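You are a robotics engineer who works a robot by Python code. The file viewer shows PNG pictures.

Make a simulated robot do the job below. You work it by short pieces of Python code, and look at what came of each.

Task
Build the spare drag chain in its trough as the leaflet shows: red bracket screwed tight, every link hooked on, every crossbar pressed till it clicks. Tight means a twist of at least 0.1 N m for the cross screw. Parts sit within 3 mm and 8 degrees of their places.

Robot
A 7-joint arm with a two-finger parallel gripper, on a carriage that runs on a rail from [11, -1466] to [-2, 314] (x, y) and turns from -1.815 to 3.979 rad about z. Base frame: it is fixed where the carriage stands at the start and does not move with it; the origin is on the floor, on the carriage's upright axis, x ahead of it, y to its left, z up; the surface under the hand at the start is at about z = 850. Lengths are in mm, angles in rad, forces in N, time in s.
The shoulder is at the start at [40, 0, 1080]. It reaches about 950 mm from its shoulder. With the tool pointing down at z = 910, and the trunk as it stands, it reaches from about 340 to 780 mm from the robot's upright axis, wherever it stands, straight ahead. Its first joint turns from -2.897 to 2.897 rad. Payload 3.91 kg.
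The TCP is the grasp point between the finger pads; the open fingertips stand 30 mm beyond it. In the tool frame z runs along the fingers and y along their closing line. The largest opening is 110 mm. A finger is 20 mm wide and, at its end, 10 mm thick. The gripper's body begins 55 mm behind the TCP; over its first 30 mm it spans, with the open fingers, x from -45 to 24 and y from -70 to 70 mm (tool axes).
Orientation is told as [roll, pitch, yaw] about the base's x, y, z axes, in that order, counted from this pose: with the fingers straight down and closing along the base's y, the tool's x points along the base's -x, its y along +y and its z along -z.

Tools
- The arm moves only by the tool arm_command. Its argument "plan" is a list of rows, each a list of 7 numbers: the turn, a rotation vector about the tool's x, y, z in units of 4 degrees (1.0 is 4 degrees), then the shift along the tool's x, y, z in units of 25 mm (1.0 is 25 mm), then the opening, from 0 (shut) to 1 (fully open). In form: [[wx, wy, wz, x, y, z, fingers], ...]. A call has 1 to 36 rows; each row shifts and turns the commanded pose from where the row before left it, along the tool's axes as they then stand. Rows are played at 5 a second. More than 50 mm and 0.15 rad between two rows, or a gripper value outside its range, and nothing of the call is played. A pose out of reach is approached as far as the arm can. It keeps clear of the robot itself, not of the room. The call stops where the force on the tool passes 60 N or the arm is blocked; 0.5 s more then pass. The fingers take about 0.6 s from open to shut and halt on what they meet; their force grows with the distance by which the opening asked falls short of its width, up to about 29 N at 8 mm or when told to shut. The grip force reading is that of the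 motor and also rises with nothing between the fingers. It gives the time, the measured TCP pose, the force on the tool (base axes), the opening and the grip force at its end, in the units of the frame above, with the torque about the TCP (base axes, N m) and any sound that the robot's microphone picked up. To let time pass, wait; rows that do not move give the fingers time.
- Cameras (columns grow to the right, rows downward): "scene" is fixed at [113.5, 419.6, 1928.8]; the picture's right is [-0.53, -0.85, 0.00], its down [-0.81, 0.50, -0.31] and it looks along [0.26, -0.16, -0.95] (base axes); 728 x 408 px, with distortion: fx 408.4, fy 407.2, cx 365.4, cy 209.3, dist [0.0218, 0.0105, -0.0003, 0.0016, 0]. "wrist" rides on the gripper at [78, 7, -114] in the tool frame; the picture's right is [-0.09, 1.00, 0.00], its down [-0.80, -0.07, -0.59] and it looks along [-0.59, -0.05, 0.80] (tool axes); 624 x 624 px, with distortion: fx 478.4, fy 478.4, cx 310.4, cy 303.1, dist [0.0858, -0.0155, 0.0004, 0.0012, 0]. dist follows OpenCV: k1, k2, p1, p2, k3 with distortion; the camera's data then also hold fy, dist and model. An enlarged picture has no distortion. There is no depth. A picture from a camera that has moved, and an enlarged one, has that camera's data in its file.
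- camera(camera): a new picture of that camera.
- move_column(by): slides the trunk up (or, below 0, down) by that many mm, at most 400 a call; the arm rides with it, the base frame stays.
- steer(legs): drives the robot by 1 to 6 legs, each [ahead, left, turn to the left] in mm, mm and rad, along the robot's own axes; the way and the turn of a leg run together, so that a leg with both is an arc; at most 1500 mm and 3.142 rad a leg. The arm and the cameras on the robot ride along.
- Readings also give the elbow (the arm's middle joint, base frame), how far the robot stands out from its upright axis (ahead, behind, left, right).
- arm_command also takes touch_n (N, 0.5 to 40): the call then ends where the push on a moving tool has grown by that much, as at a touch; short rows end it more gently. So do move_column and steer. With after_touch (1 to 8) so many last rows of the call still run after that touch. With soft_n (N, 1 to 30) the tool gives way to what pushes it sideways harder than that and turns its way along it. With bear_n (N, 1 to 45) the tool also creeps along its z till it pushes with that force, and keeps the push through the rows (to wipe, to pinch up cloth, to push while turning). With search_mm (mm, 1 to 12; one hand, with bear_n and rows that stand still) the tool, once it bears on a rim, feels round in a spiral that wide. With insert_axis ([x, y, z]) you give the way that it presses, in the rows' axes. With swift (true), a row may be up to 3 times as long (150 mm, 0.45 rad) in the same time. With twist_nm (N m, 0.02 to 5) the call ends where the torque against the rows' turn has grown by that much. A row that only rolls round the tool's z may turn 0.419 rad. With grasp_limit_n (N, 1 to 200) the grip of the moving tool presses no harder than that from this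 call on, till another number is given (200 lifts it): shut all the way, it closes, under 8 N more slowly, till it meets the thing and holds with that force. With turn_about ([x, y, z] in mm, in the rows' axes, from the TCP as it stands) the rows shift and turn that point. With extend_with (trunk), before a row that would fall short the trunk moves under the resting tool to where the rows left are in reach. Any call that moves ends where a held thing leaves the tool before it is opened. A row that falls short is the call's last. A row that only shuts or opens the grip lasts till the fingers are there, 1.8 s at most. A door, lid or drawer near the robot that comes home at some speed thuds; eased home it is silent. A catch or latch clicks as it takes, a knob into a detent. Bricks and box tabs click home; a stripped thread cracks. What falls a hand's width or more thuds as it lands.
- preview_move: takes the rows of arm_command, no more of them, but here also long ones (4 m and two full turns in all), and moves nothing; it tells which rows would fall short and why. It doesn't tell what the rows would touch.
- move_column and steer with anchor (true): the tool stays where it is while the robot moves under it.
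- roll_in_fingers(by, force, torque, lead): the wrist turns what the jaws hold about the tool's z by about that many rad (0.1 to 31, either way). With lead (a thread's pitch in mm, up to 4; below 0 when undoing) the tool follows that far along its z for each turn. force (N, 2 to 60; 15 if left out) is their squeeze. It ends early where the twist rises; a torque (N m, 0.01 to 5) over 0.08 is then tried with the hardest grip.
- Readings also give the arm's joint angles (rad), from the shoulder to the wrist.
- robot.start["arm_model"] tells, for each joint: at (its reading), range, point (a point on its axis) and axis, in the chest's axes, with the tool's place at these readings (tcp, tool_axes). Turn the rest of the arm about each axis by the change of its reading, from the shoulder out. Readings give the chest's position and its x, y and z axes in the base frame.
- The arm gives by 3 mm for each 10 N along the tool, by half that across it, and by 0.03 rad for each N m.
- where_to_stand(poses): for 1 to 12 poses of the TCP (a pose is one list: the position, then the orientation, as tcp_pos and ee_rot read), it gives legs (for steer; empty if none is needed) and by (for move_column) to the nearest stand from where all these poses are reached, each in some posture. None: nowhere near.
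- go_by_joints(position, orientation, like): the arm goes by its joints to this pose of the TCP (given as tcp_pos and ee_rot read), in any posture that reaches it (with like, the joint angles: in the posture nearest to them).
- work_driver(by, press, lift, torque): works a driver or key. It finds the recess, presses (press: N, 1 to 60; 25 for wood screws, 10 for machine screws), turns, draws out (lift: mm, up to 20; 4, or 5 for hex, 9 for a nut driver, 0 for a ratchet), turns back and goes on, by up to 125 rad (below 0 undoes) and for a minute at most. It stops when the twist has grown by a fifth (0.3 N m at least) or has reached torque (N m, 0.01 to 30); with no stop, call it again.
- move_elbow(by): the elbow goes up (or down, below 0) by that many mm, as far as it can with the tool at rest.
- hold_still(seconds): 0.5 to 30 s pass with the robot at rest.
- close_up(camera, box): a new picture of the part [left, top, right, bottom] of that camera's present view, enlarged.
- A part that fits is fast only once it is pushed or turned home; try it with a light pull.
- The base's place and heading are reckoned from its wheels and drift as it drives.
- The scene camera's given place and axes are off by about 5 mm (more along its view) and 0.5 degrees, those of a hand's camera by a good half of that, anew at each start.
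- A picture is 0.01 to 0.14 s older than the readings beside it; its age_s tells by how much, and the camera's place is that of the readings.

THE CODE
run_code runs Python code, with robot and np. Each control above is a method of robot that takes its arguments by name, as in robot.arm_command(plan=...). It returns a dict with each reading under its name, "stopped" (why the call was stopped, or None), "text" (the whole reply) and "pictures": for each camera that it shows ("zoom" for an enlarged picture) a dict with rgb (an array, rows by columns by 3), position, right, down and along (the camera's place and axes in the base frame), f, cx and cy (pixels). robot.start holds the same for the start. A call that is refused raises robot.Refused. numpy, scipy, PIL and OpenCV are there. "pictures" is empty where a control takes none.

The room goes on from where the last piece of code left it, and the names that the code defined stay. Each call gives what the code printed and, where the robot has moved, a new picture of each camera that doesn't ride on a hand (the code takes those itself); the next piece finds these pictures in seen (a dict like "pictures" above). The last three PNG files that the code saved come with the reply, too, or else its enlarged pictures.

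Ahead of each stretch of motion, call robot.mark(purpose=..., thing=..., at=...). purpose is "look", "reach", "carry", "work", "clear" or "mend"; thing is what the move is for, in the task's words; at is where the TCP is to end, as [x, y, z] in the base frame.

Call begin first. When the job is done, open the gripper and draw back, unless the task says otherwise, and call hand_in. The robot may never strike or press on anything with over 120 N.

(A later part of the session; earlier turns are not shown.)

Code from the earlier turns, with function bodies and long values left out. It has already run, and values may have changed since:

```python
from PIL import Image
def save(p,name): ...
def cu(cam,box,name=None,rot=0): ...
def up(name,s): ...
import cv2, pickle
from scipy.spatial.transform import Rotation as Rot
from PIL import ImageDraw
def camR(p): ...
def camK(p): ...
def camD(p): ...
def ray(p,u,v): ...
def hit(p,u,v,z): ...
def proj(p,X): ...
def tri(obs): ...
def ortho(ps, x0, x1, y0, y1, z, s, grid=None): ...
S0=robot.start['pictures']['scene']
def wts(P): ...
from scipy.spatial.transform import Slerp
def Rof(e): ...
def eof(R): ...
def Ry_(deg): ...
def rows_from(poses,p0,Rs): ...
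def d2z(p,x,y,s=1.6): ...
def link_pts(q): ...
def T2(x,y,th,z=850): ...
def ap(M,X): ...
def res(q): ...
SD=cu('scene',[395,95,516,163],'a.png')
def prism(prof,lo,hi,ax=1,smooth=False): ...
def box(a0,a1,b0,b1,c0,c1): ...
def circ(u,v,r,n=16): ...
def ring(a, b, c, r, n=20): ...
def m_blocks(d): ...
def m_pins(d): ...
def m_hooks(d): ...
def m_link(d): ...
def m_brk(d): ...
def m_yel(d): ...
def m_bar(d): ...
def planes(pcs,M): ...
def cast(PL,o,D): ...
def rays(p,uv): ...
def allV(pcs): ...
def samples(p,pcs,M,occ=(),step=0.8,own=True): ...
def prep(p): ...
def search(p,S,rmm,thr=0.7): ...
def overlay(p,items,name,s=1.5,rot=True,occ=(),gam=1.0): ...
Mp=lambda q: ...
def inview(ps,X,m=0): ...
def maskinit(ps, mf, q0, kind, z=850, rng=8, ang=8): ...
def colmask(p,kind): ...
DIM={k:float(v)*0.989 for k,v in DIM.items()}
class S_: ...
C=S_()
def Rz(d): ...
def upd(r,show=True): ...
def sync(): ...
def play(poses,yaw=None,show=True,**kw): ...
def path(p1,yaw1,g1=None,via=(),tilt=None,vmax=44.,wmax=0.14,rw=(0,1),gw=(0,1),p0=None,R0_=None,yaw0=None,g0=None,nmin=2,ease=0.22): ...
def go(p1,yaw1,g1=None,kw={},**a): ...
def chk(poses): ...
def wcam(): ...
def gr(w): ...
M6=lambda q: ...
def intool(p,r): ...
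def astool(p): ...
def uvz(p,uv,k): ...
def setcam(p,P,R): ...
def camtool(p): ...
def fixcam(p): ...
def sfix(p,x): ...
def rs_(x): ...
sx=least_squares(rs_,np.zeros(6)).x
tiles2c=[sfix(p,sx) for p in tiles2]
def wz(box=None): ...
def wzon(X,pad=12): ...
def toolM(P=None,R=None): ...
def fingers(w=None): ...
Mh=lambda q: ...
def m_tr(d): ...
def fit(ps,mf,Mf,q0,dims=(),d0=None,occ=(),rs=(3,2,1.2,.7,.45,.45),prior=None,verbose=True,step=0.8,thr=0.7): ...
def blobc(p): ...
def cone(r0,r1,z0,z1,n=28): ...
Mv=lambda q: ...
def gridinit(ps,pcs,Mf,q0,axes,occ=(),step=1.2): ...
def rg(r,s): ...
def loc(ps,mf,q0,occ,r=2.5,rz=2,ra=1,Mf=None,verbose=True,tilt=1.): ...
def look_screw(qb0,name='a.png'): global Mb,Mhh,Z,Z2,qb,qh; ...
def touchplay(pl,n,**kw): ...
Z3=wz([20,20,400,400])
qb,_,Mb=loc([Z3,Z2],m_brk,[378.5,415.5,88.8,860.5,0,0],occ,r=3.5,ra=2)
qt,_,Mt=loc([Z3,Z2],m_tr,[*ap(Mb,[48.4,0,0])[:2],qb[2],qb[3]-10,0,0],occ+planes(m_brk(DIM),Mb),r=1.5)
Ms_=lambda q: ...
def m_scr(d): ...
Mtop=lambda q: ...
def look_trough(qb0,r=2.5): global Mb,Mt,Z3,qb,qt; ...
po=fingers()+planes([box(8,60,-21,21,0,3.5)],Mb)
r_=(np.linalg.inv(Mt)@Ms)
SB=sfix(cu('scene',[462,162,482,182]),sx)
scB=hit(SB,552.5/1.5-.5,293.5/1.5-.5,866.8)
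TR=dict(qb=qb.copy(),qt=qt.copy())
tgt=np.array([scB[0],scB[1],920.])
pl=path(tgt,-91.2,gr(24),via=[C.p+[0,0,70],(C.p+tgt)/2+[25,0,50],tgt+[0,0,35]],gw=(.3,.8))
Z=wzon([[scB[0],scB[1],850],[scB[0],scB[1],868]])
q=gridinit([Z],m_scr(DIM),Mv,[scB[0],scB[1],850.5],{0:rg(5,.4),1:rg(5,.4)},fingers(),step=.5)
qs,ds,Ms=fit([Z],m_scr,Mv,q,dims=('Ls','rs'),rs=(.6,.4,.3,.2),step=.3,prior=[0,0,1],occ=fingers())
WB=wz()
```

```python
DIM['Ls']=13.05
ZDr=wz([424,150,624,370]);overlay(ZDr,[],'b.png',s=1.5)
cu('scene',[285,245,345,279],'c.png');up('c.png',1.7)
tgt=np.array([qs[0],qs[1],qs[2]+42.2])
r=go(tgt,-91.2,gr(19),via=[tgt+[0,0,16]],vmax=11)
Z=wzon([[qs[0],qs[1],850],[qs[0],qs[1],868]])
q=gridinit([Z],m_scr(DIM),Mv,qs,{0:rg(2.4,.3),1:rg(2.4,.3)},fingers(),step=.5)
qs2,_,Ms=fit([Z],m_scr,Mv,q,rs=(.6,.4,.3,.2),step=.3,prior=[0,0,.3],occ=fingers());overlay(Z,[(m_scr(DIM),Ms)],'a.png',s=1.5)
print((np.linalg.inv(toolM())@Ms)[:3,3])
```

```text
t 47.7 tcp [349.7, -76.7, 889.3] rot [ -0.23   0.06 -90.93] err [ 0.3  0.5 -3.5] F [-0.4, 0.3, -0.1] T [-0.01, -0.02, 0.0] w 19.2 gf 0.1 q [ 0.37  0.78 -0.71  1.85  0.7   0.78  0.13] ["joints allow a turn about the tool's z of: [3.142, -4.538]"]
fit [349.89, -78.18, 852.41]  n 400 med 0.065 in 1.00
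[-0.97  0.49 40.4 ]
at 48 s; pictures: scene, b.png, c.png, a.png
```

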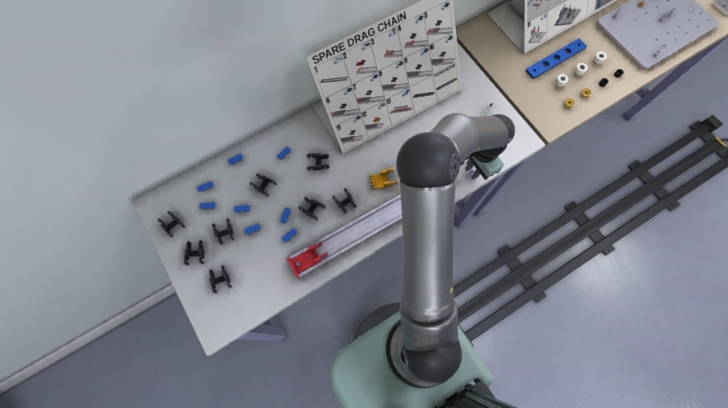

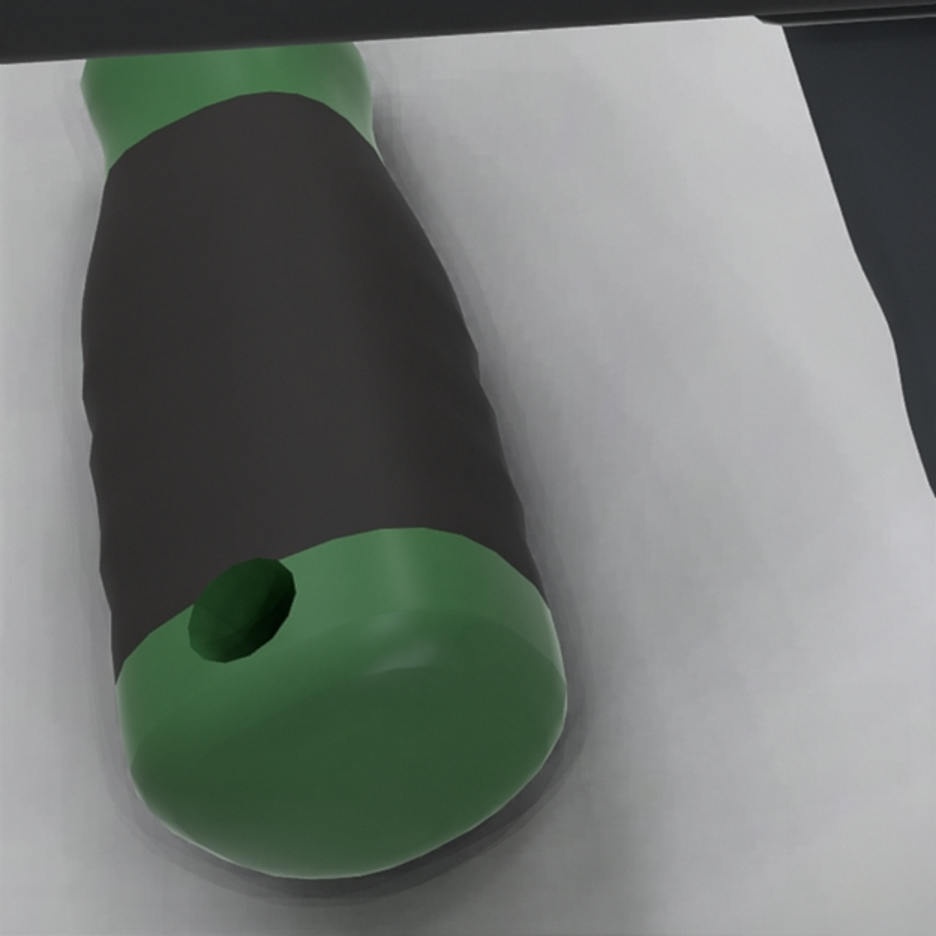

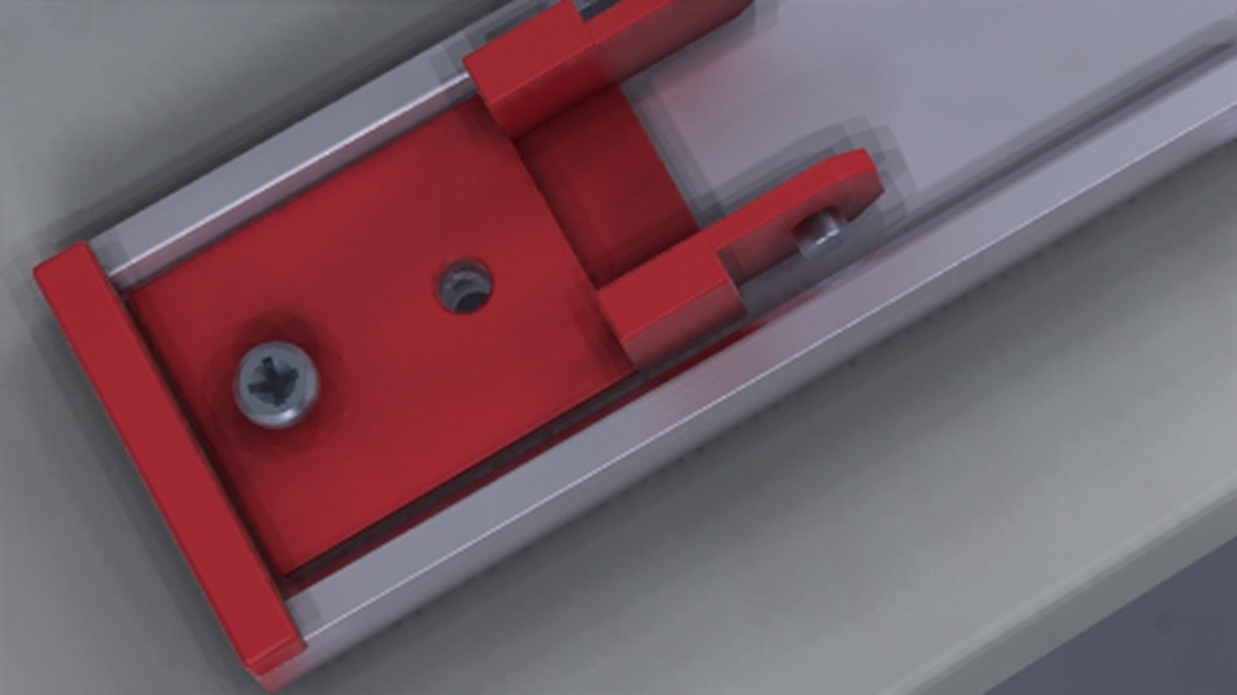

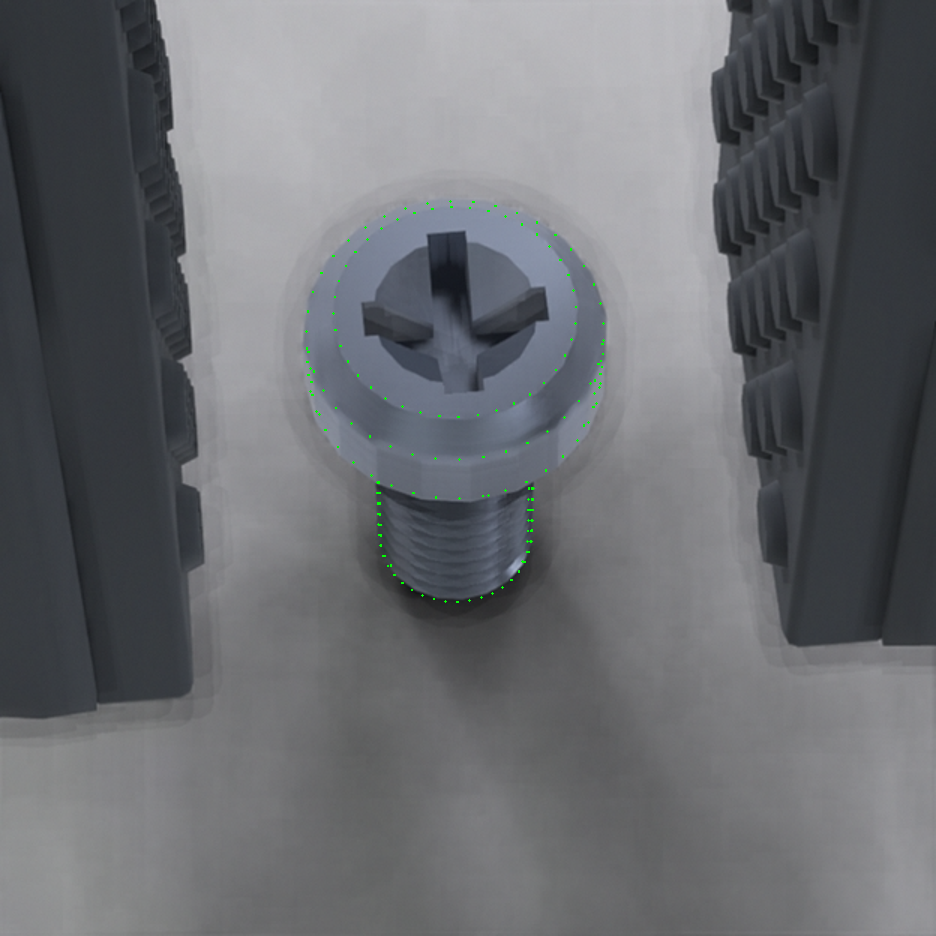

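```python
robot.mark(purpose='carry',thing='second cross screw',at=[377.4,440,898])
p1=C.p+[0,0,1.2]+C.R@np.array([0,0.35,0])
r=play([(p1,C.R,gr(16)),(p1,C.R,gr(13)),(p1,C.R,0.)],grasp_limit_n=20)
Z=wzon([ap(toolM(),[0,0,48]),ap(toolM(),[0,0,24])])
q=gridinit([Z],m_scr(DIM),Mh,[-1,0,0,41.6,0,0],{0:rg(1.5,.3),1:rg(.9,.3)},fingers(),step=.5)
qh,_,Mhh=fit([Z],m_scr,Mh,q,rs=(.6,.4,.3,.2),step=.3,prior=[0,0,10,.3,.05,.05],occ=fingers());overlay(Z,[(m_scr(DIM),Mhh)],'c.png',s=1.2)
assert C.last['width']>8
def soft(pl,n=2):
    # ease the end of a path: split its last step
    (pa,Ra,ga),(pb,Rb,gb)=pl[-2],pl[-1];sl=Slerp([0,1],Rot.from_matrix([Ra,Rb]))
    return pl[:-1]+[(pa+(pb-pa)*f,sl(f).as_matrix(),gb) for f in ([.7,1] if n==1 else [.6,.88,1])]
hole=ap(M6(TR['qt']),[-26,0,10]);print(hole)
tgt=hole+[0,0,4.44+6+qh[3]]-C.R@np.array([qh[0],qh[1],0]);tgt[:2]+=[-.3,-.6]
pl=soft(path(tgt,-91.2,via=[C.p+[0,0,70],(C.p+tgt)/2+[25,0,60],tgt+[0,0,55]]));print(len(pl));chk(pl)
r=play(pl,-91.2)
def look_screw2(qb0):
    global Z,Z3,qh,Mhh,qb,Mb,qt,Mt
    Z=wzon([ap(toolM(),[0,0,48]),ap(toolM(),[0,0,24])]);Mhh=Mh(qh)
    Z3=wzon(ap(M6(qb0),[[-12,-25,24],[-12,25,24],[68,30,9],[68,-30,9]]));occ=fingers()+planes(m_scr(DIM),Mhh)+planes(m_scr(DIM),M6(qb0)@T2(48.6,0,0,-4.4))
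    qt,_,Mt=loc([Z3],m_tr,[*ap(M6(qb0),[48.9,0,0])[:2],qb0[2],qb0[3]-10,0,0],occ+planes(m_brk(DIM),M6(qb0)),r=3)
    qb,_,Mb=loc([Z3,Z],m_brk,[*ap(Mt,[-48.9,0,0])[:2],qt[2],qt[3]+10,0,0],occ,r=1,rz=0,ra=0)
    overlay(Z3,[(m_scr(DIM),Mhh),(m_brk(DIM),Mb),(m_tr(DIM),Mt)],'a.png',s=2,occ=fingers());overlay(Z,[(m_scr(DIM),Mhh),(m_brk(DIM),Mb)],'b.png',s=1.5,occ=fingers())
    print('tip rel trough hole',(np.linalg.inv(Mt)@Mhh)[:3,3]-[-26,0,10],'rel bracket hole',(np.linalg.inv(Mb)@Mhh)[:3,3]-[DIM['h1'],0,0])
look_screw2(TR['qb'])
```

```text
t 49.1 tcp [350.1, -77.4, 893.2] rot [ -0.23   0.06 -90.93] err [ 0.3 -0.2 -0.8] F [0.2, 0.4, 0.8] T [0.01, 0.04, 0.01] w 10.2 gf 16.8 q [ 0.37  0.77 -0.72  1.85  0.7   0.79  0.13] ['mean force: [-0.24, -0.11, -0.1]', "joints allow a turn about the tool's z of: [3.142, -4.538]"]
fit [-0.46, 0.3, 0.0, 41.28, -0.2, -0.98]  n 279 med 0.035 in 1.00
[377.44 440.21 860.74]
18
every row is in reach
t 53.2 tcp [375.3, 438.5, 913.4] rot [  0.     0.   -91.33] err [-1.6 -1.6  0.9] F [-0.3, 0.0, 0.0] T [-0.01, 0.0, 0.01] w 10.2 gf 17.6 q [-1.01  0.46 -0.77  2.33  0.63  0.55  1.34] ["joints allow a turn about the tool's z of: [2.094, -5.934]"]
fit [377.74, 467.8, 88.82, 851.02, 0.07, -0.08]  n 526 med 0.051 in 0.80
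fit [377.48, 418.83, 89.05, 861.34, -0.05, -0.29]  n 245 med 0.040 in 0.89
tip rel trough hole [-2.17  0.04 10.2 ] rel bracket hole [-1.58  0.68  9.73]
at 53 s; pictures: scene, c.png, a.png, b.png
```

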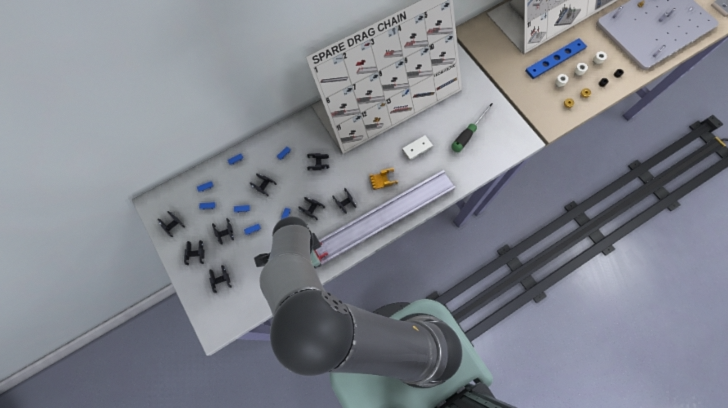

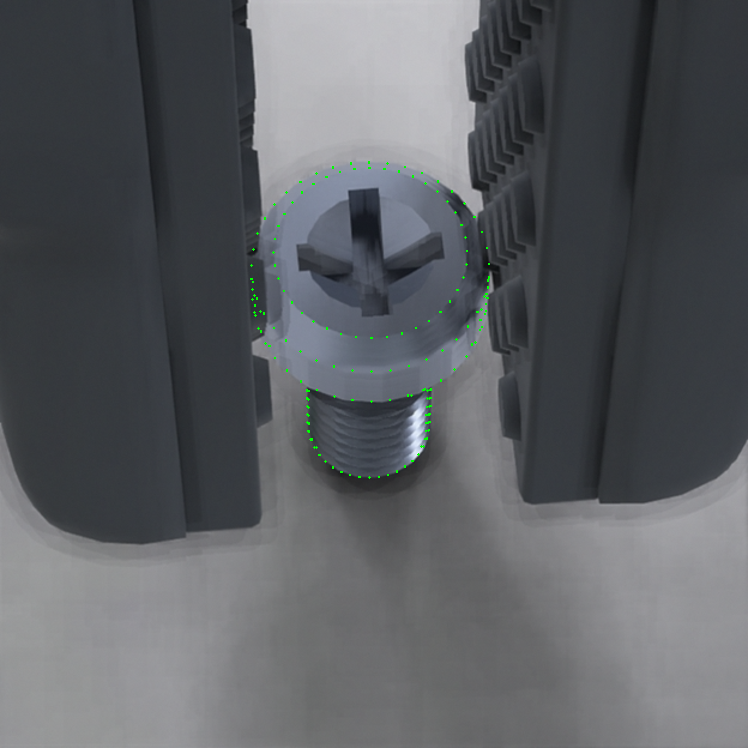

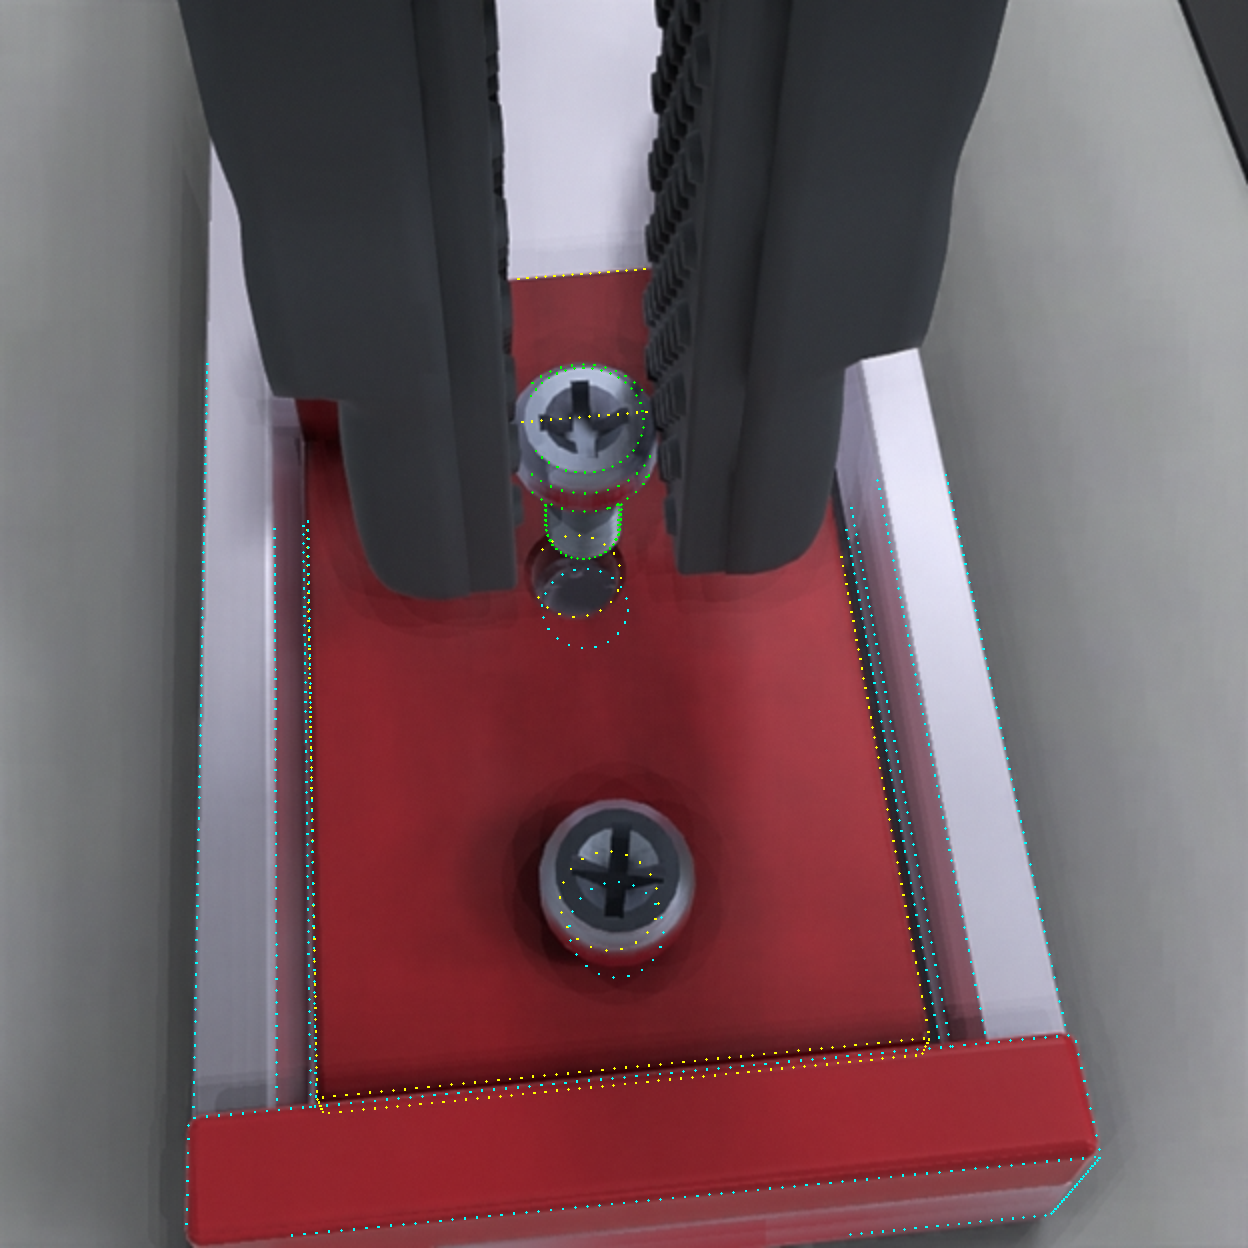

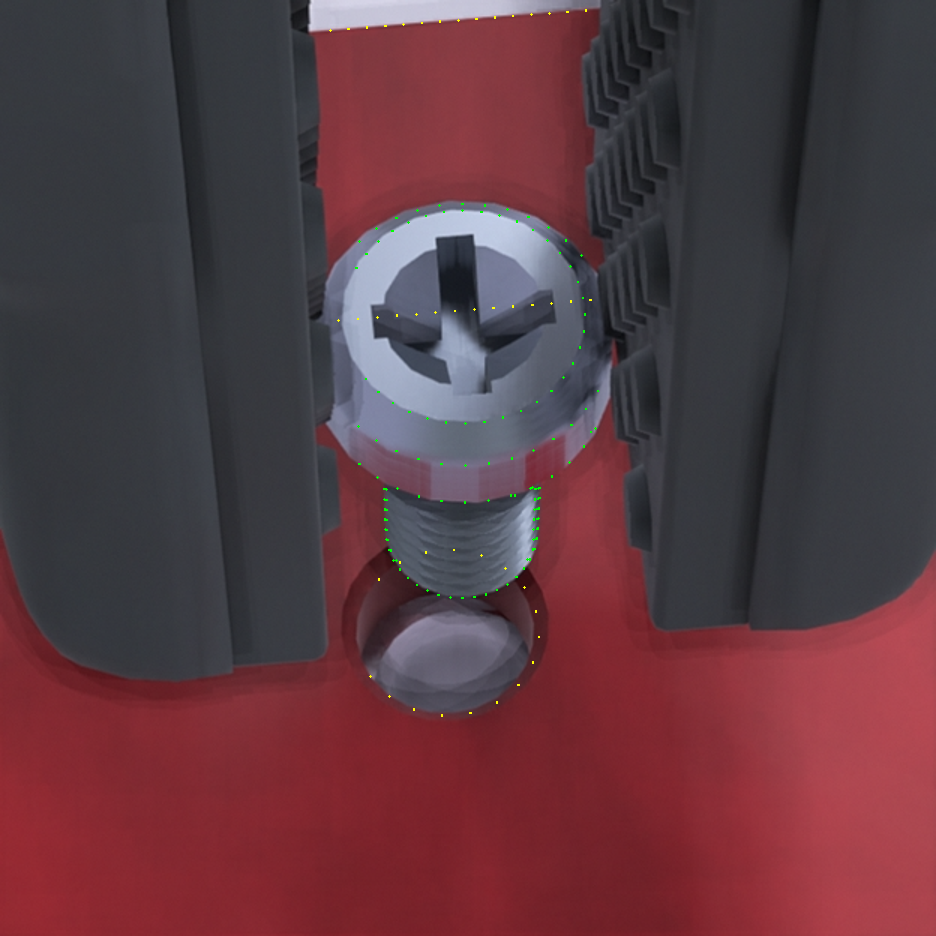

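```python
dv=Mt[:3,:3]@np.array([1.6,-0.45,-4.2]);p0=C.p.copy()
r=play([(p0+dv*[f,f,g],C.R,0.) for f,g in((.5,.25),(.85,.6),(1,.87),(1,1))],touch_n=3)
look_screw2(qb)
```

```text
t 54.3 tcp [379.4, 440.3, 908.7] rot [  0.     0.   -91.33] err [ 2.1 -1.4  0.4] F [1.1, 0.8, -0.5] T [0.02, 0.01, 0.02] w 10.2 gf 17.3 q [-1.    0.48 -0.75  2.33  0.65  0.55  1.34] ["joints allow a turn about the tool's z of: [2.094, -5.934]"]
fit [377.08, 467.22, 88.9, 850.56, 0.1, -0.49]  n 552 med 0.059 in 0.79
fit [376.83, 417.21, 89.03, 861.18, -0.1, -0.03]  n 166 med 0.027 in 0.95
tip rel trough hole [ 0.14 -1.01  6.65] rel bracket hole [ 1.6  -0.4   5.79]
at 54 s; pictures: scene, a.png, b.png
```

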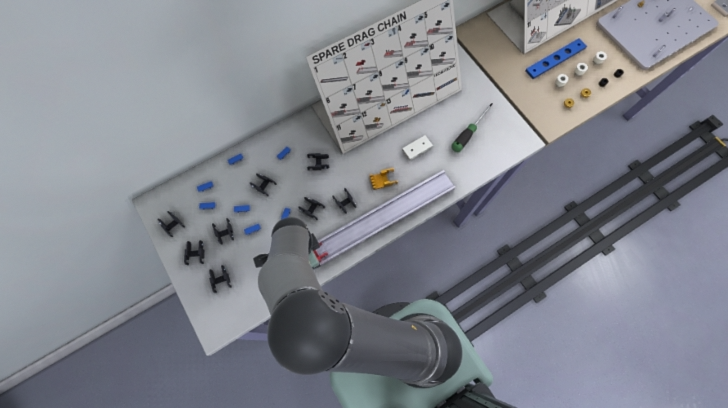

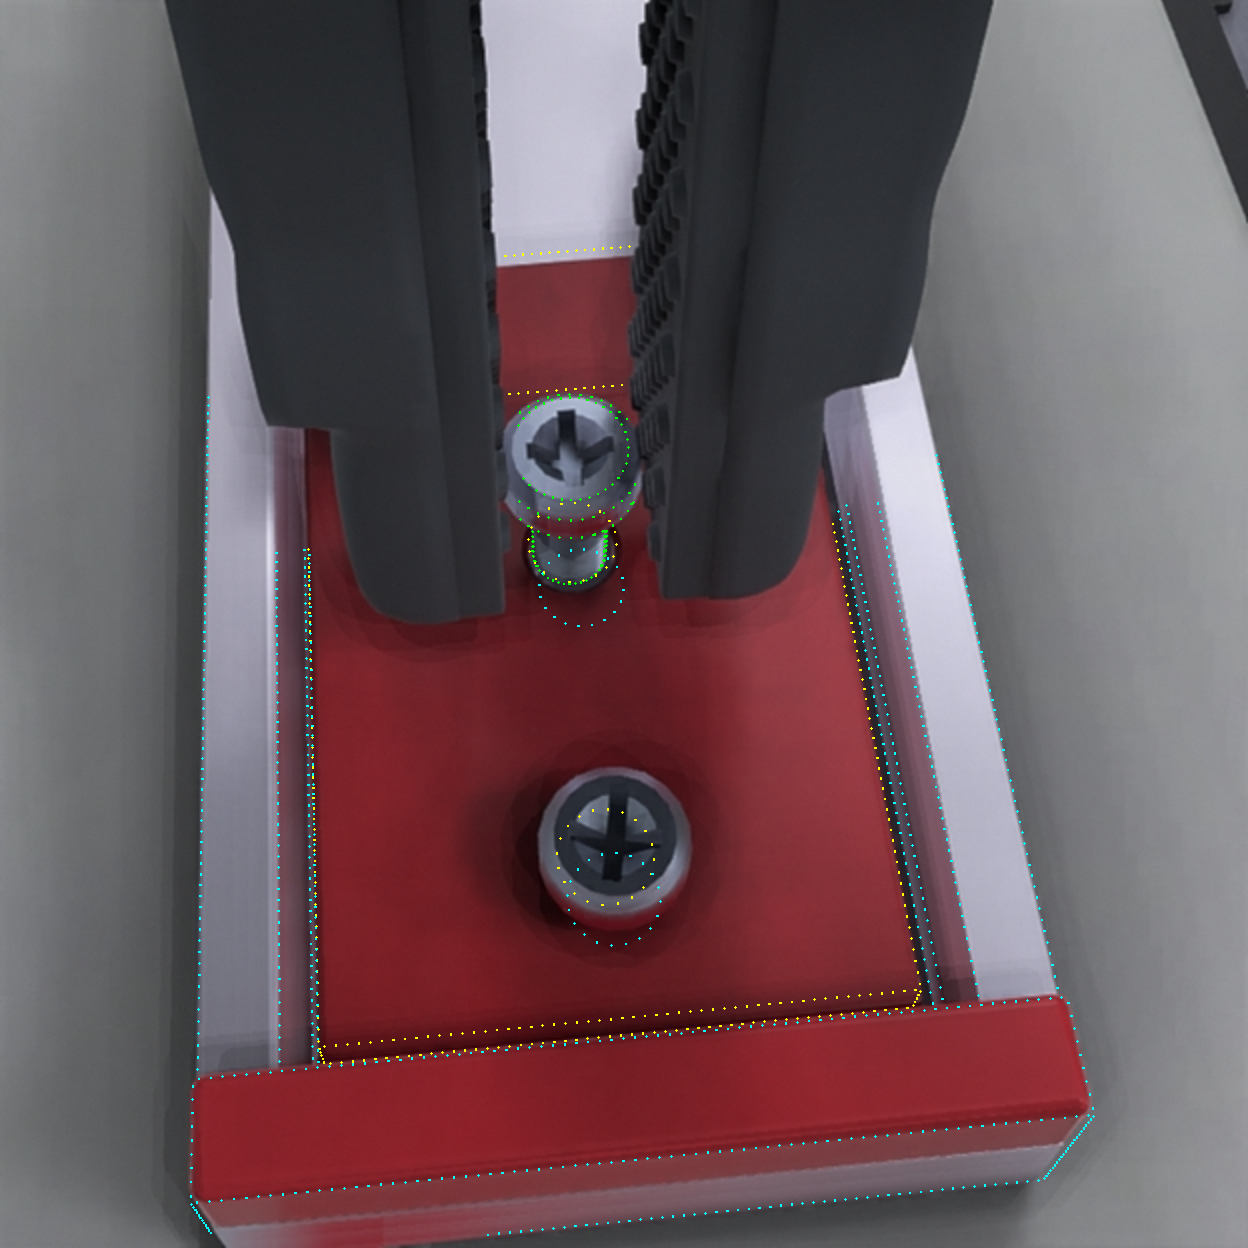

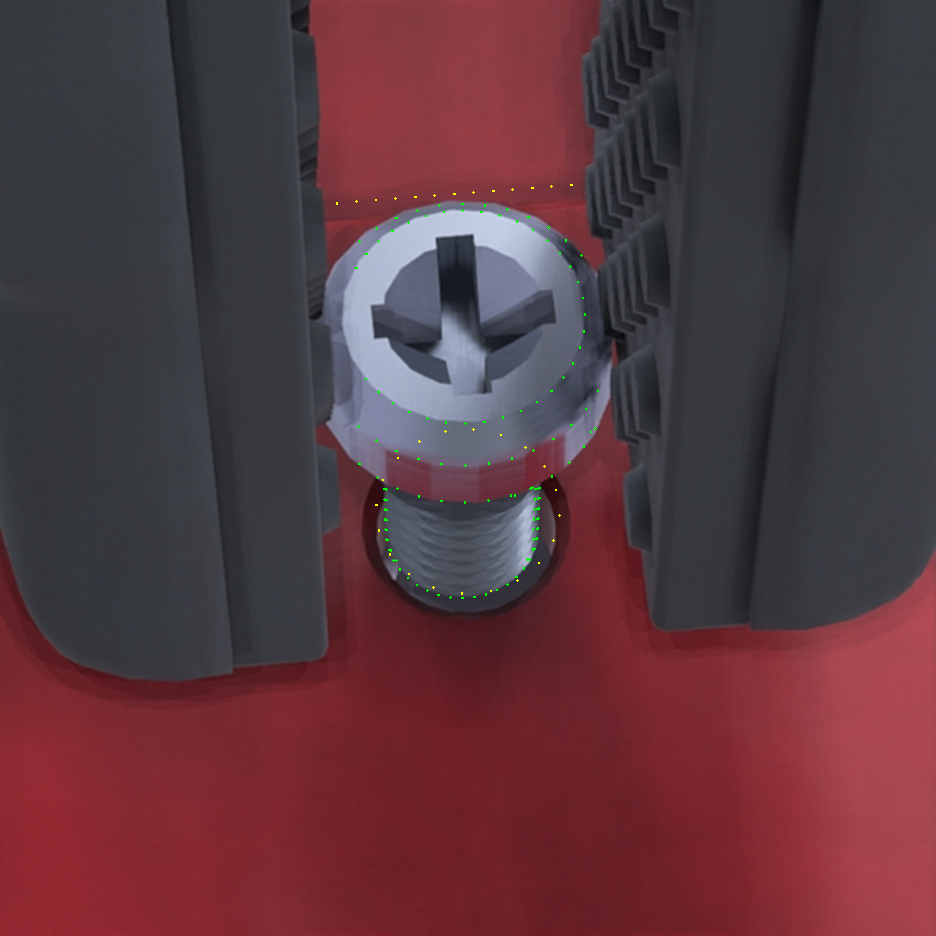

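```python
dv=Mt[:3,:3]@np.array([-0.2,0.55,0]);p0=C.p.copy()
pl=[(p0+dv+[0,0,-.4],C.R,0.)]+[(p0+dv+[0,0,-.4-1.25*(i+1)],C.R,0.) for i in range(11)]
r=touchplay(pl,4)
look_screw2(np.r_[ap(Mt,[-48.9,0,0])[:2],qt[2],860.8,0,0])
```

```text
t 56.6 tcp [376.4, 441.0, 899.8] rot [  0.11   0.11 -91.33] err [-0.4 -0.5  5.7] F [2.2, 2.1, 0.5] T [0.07, -0.02, 0.0] w 10.2 gf 17.2 q [-0.98  0.49 -0.72  2.34  0.68  0.52  1.31] ["joints allow a turn about the tool's z of: [2.094, -5.934]", "stopped in row 9: the force on the tool changed by as much as was asked; the commanded pose now lies on the row's line, as far along as the tool got"]
STOPPED stopped in row 9: the force on the tool changed by as much as was asked; the commanded pose now lies on the row's line, as far along as the tool got
fit [377.37, 466.87, 88.9, 850.68, 0.02, -0.4]  n 492 med 0.043 in 0.80
fit [376.91, 417.51, 89.19, 860.78, -0.04, -0.41]  n 203 med 0.060 in 0.86
tip rel trough hole [ 0.2  -0.2  -1.98] rel bracket hole [ 1.09  0.18 -2.43]
at 57 s; pictures: scene, a.png, b.png
```

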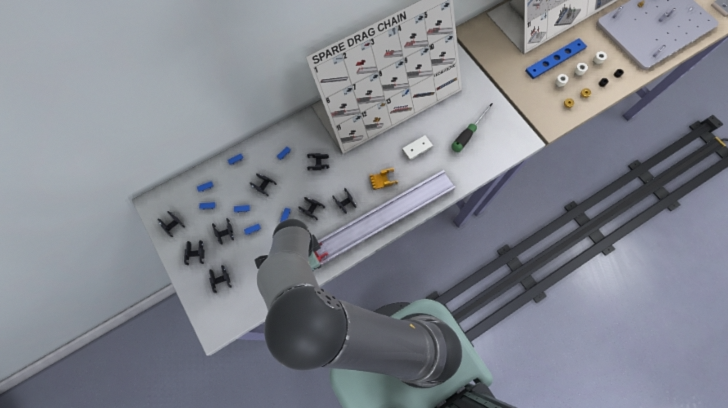

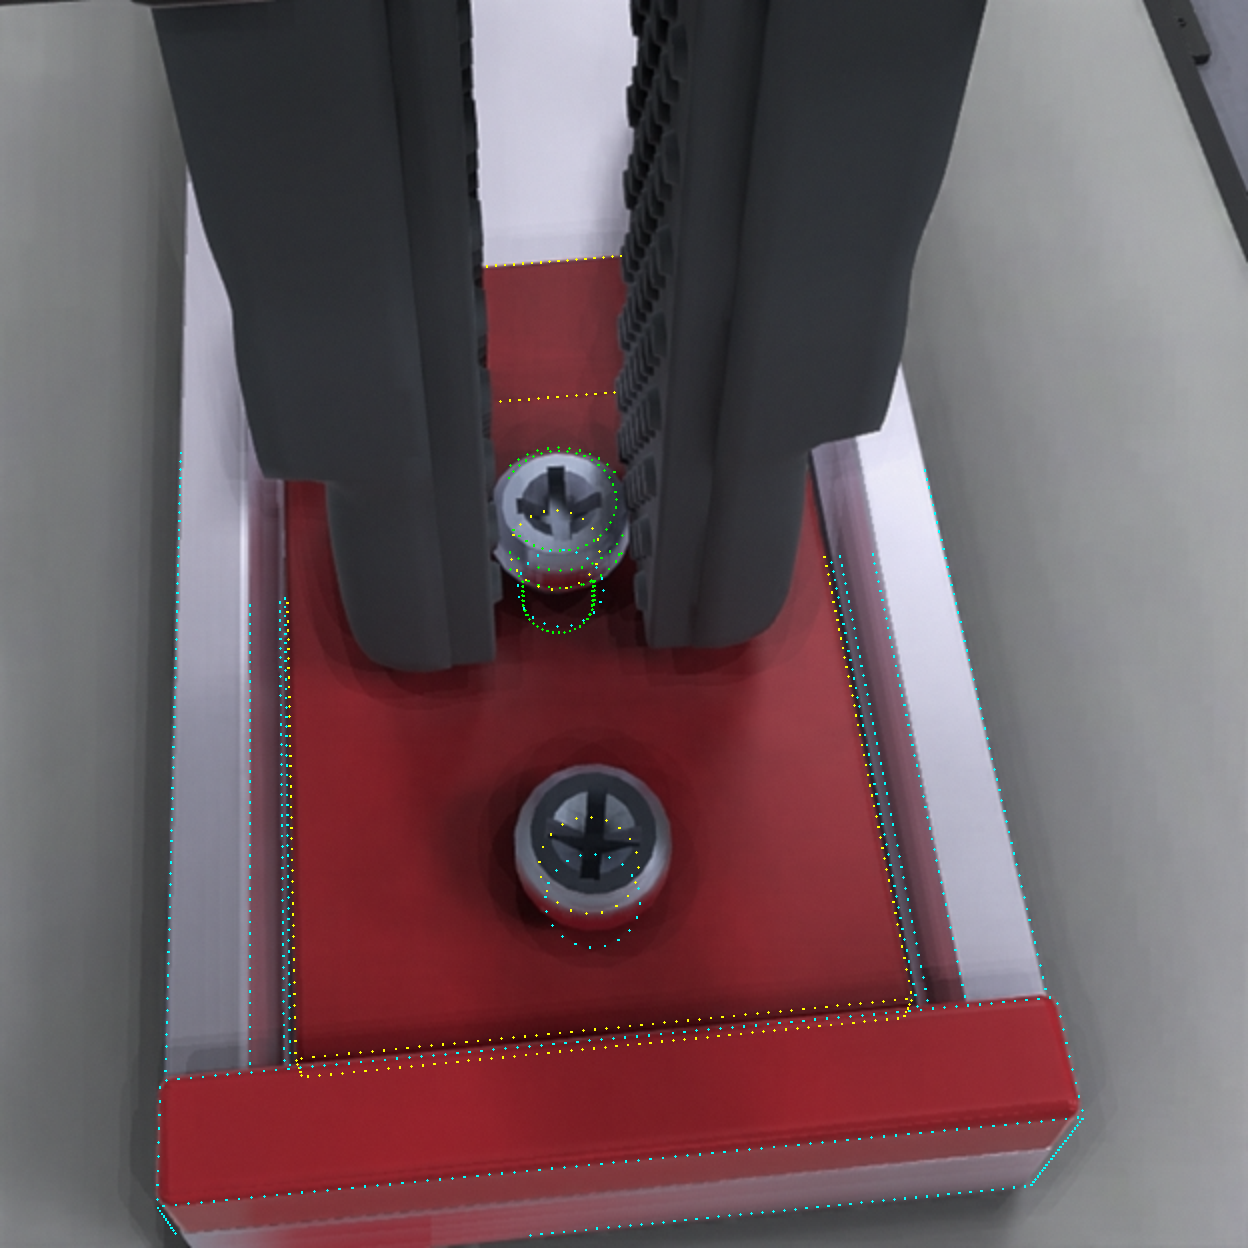

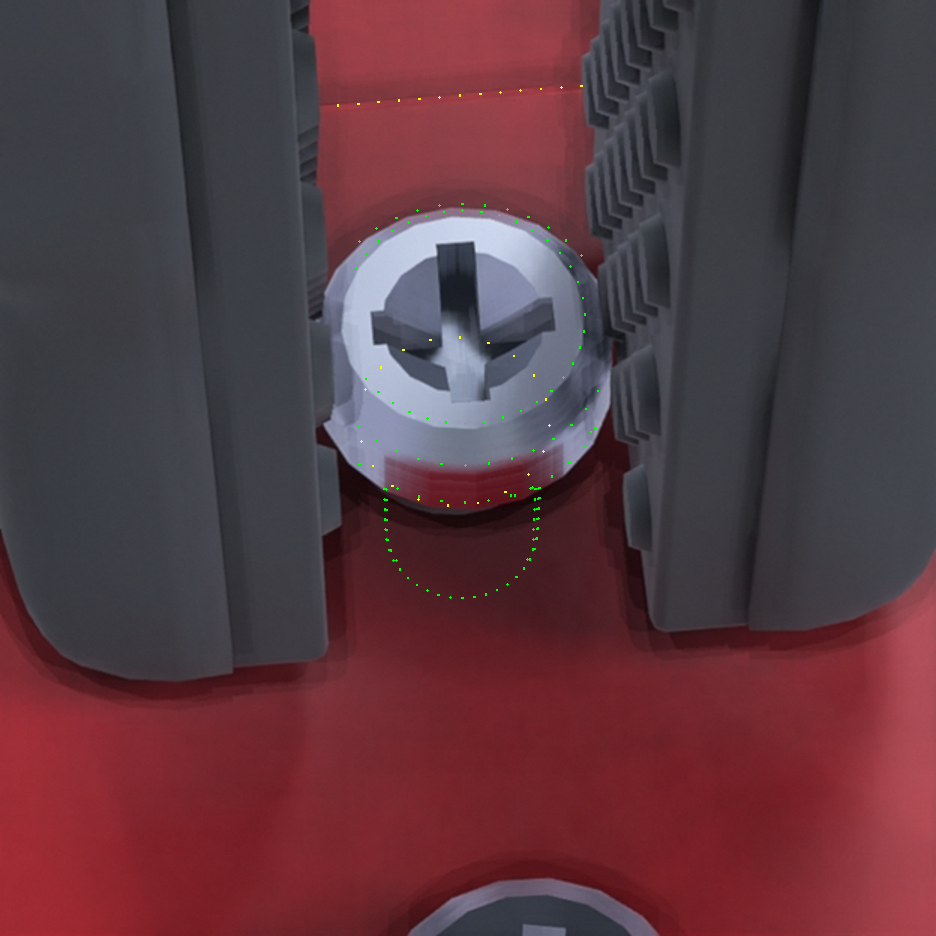

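```python
robot.mark(purpose='clear',thing='second cross screw',at=(C.p+[0,0,30]).tolist())
r=play([(C.p,C.R,gr(17))])
Z3=wzon(ap(Mb,[[-12,-25,24],[-12,25,24],[68,30,9],[68,-30,9]]));occ=fingers()
qt,_,Mt=loc([Z3],m_tr,qt,occ+planes(m_brk(DIM),Mb),r=1,rz=1,ra=0)
def heads(Mt,hs=(0,-26),h0=(23,25)):
    ims=[]
    for a,h in zip(hs,h0):
        Zs=wzon(ap(Mt,[[a,0,14],[a,0,26]]));Ma_=lambda q:Mt@T2(a,q[0],0,q[1]-DIM['Ls']-DIM['hh']);mh=lambda d:m_scr(d)[1:]
        q=gridinit([Zs],mh(DIM),Ma_,[0,h],{0:rg(.9,.3),1:rg(7,.4)},fingers(),step=.4)
        q,_,M=fit([Zs],mh,Ma_,q,rs=(.5,.3,.2),step=.3,occ=fingers());print('screw at',a,'b %.2f, head underside above plate %.2f'%(q[0],q[1]-DIM['hh']-10-DIM['bT']));ims.append(overlay(Zs,[(mh(DIM),M)],None,s=1.2))
    im=Image.new('RGB',(sum(i.width for i in ims),ims[0].height));x=0
    for i in ims: im.paste(i,(x,0));x+=i.width
    im.save('a.png')
heads(Mt)
```

```text
t 57.2 tcp [374.7, 440.7, 899.3] rot [  0.11   0.11 -91.33] err [-2.1 -0.8 -0.5] F [0.5, 1.2, 0.4] T [0.01, -0.02, 0.0] w 17.0 gf 0.0 q [-0.98  0.49 -0.72  2.34  0.68  0.52  1.31] ['mean force: [0.94, 0.79, -0.22]', "joints allow a turn about the tool's z of: [2.094, -5.934]"]
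fit [378.06, 467.86, 88.9, 850.68, 0.06, -0.49]  n 454 med 0.044 in 0.83
fit [-0.13, 23.58]  n 261 med 0.055 in 1.00
screw at 0 b -0.13, head underside above plate 5.08
fit [-0.13, 23.42]  n 270 med 0.054 in 1.00
screw at -26 b -0.13, head underside above plate 4.91
at 57 s; pictures: scene, a.png
```

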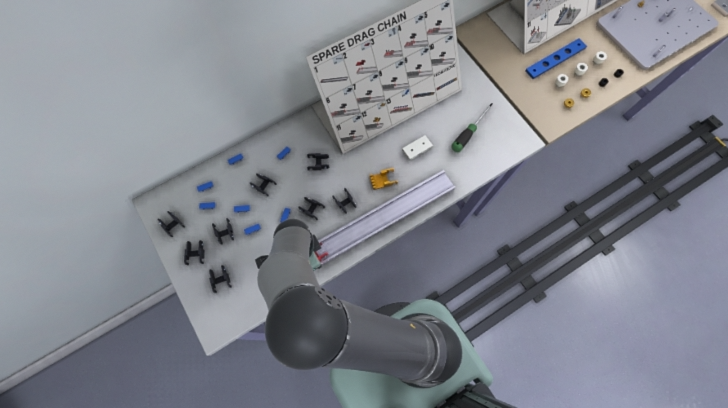

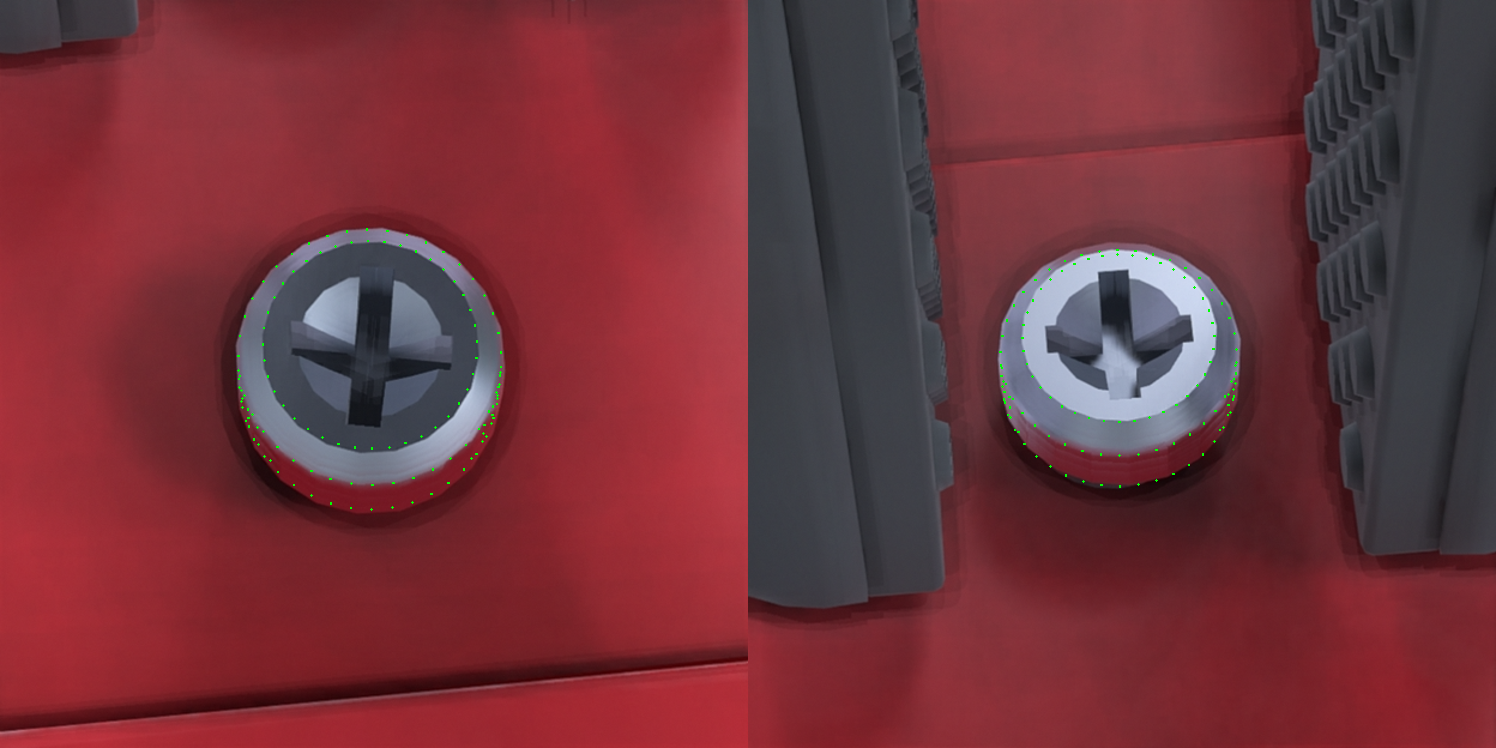

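```python
TR=dict(qb=np.r_[ap(Mt,[-48.9,0,0])[:2],qt[2],qt[3]+10,0,0],qt=qt.copy())
SD2=sfix(cu('scene',[440,98,510,158]),sx)
def ortho_axis(p,o,u,z,s0,s1,w,sc=6):
    u=np.array([u[0],u[1],0.]);u/=np.linalg.norm(u);v=np.array([-u[1],u[0],0])
    ss=np.arange(s0,s1,1/sc);ww=np.arange(w,-w,-1/sc);X=np.array([o[0],o[1],z])+ss[None,:,None]*u+ww[:,None,None]*v
    uv=proj(p,X).astype(np.float32);im=Image.fromarray(cv2.remap(np.asarray(p['rgb']),uv[...,0],uv[...,1],cv2.INTER_CUBIC));d=ImageDraw.Draw(im,'RGBA')
    for s in np.arange(np.ceil(s0/10)*10,s1,10): d.line([((s-s0)*sc,0),((s-s0)*sc,2*w*sc)],fill=(255,255,0,70));d.text(((s-s0)*sc+2,2),'%d'%s,fill=(255,0,0))
    for t in np.arange(-20,21,5): d.line([(0,(w-t)*sc),(im.width,(w-t)*sc)],fill=(255,255,0,120 if t==0 else 50))
    return im
SDc=sfix(SD,sx)
tip=hit(SDc,1168/2,101/2,863);neck=hit(SDc,962/2,353/2,864);print(tip,neck)
u=(tip-neck)[:2];u/=np.linalg.norm(u);o=tip[:2]-u*200;print(u,o)
a=ortho_axis(SD2,o,u,864.5,-15,215,28,7);b=ortho_axis(ZDr,o,u,864.5,-15,215,28,7)
im=Image.new('RGB',(a.width,a.height*2));im.paste(a,(0,0));im.paste(b,(0,a.height));im.save('a.png')
overlay(SD2,[],'b.png',s=2,rot=False)
```

```text
[ 499.   -263.22  863.  ] [ 468.59 -176.29  864.  ]
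[ 0.33 -0.94] [432.96 -74.43]
at 57 s; pictures: a.png, b.png
```

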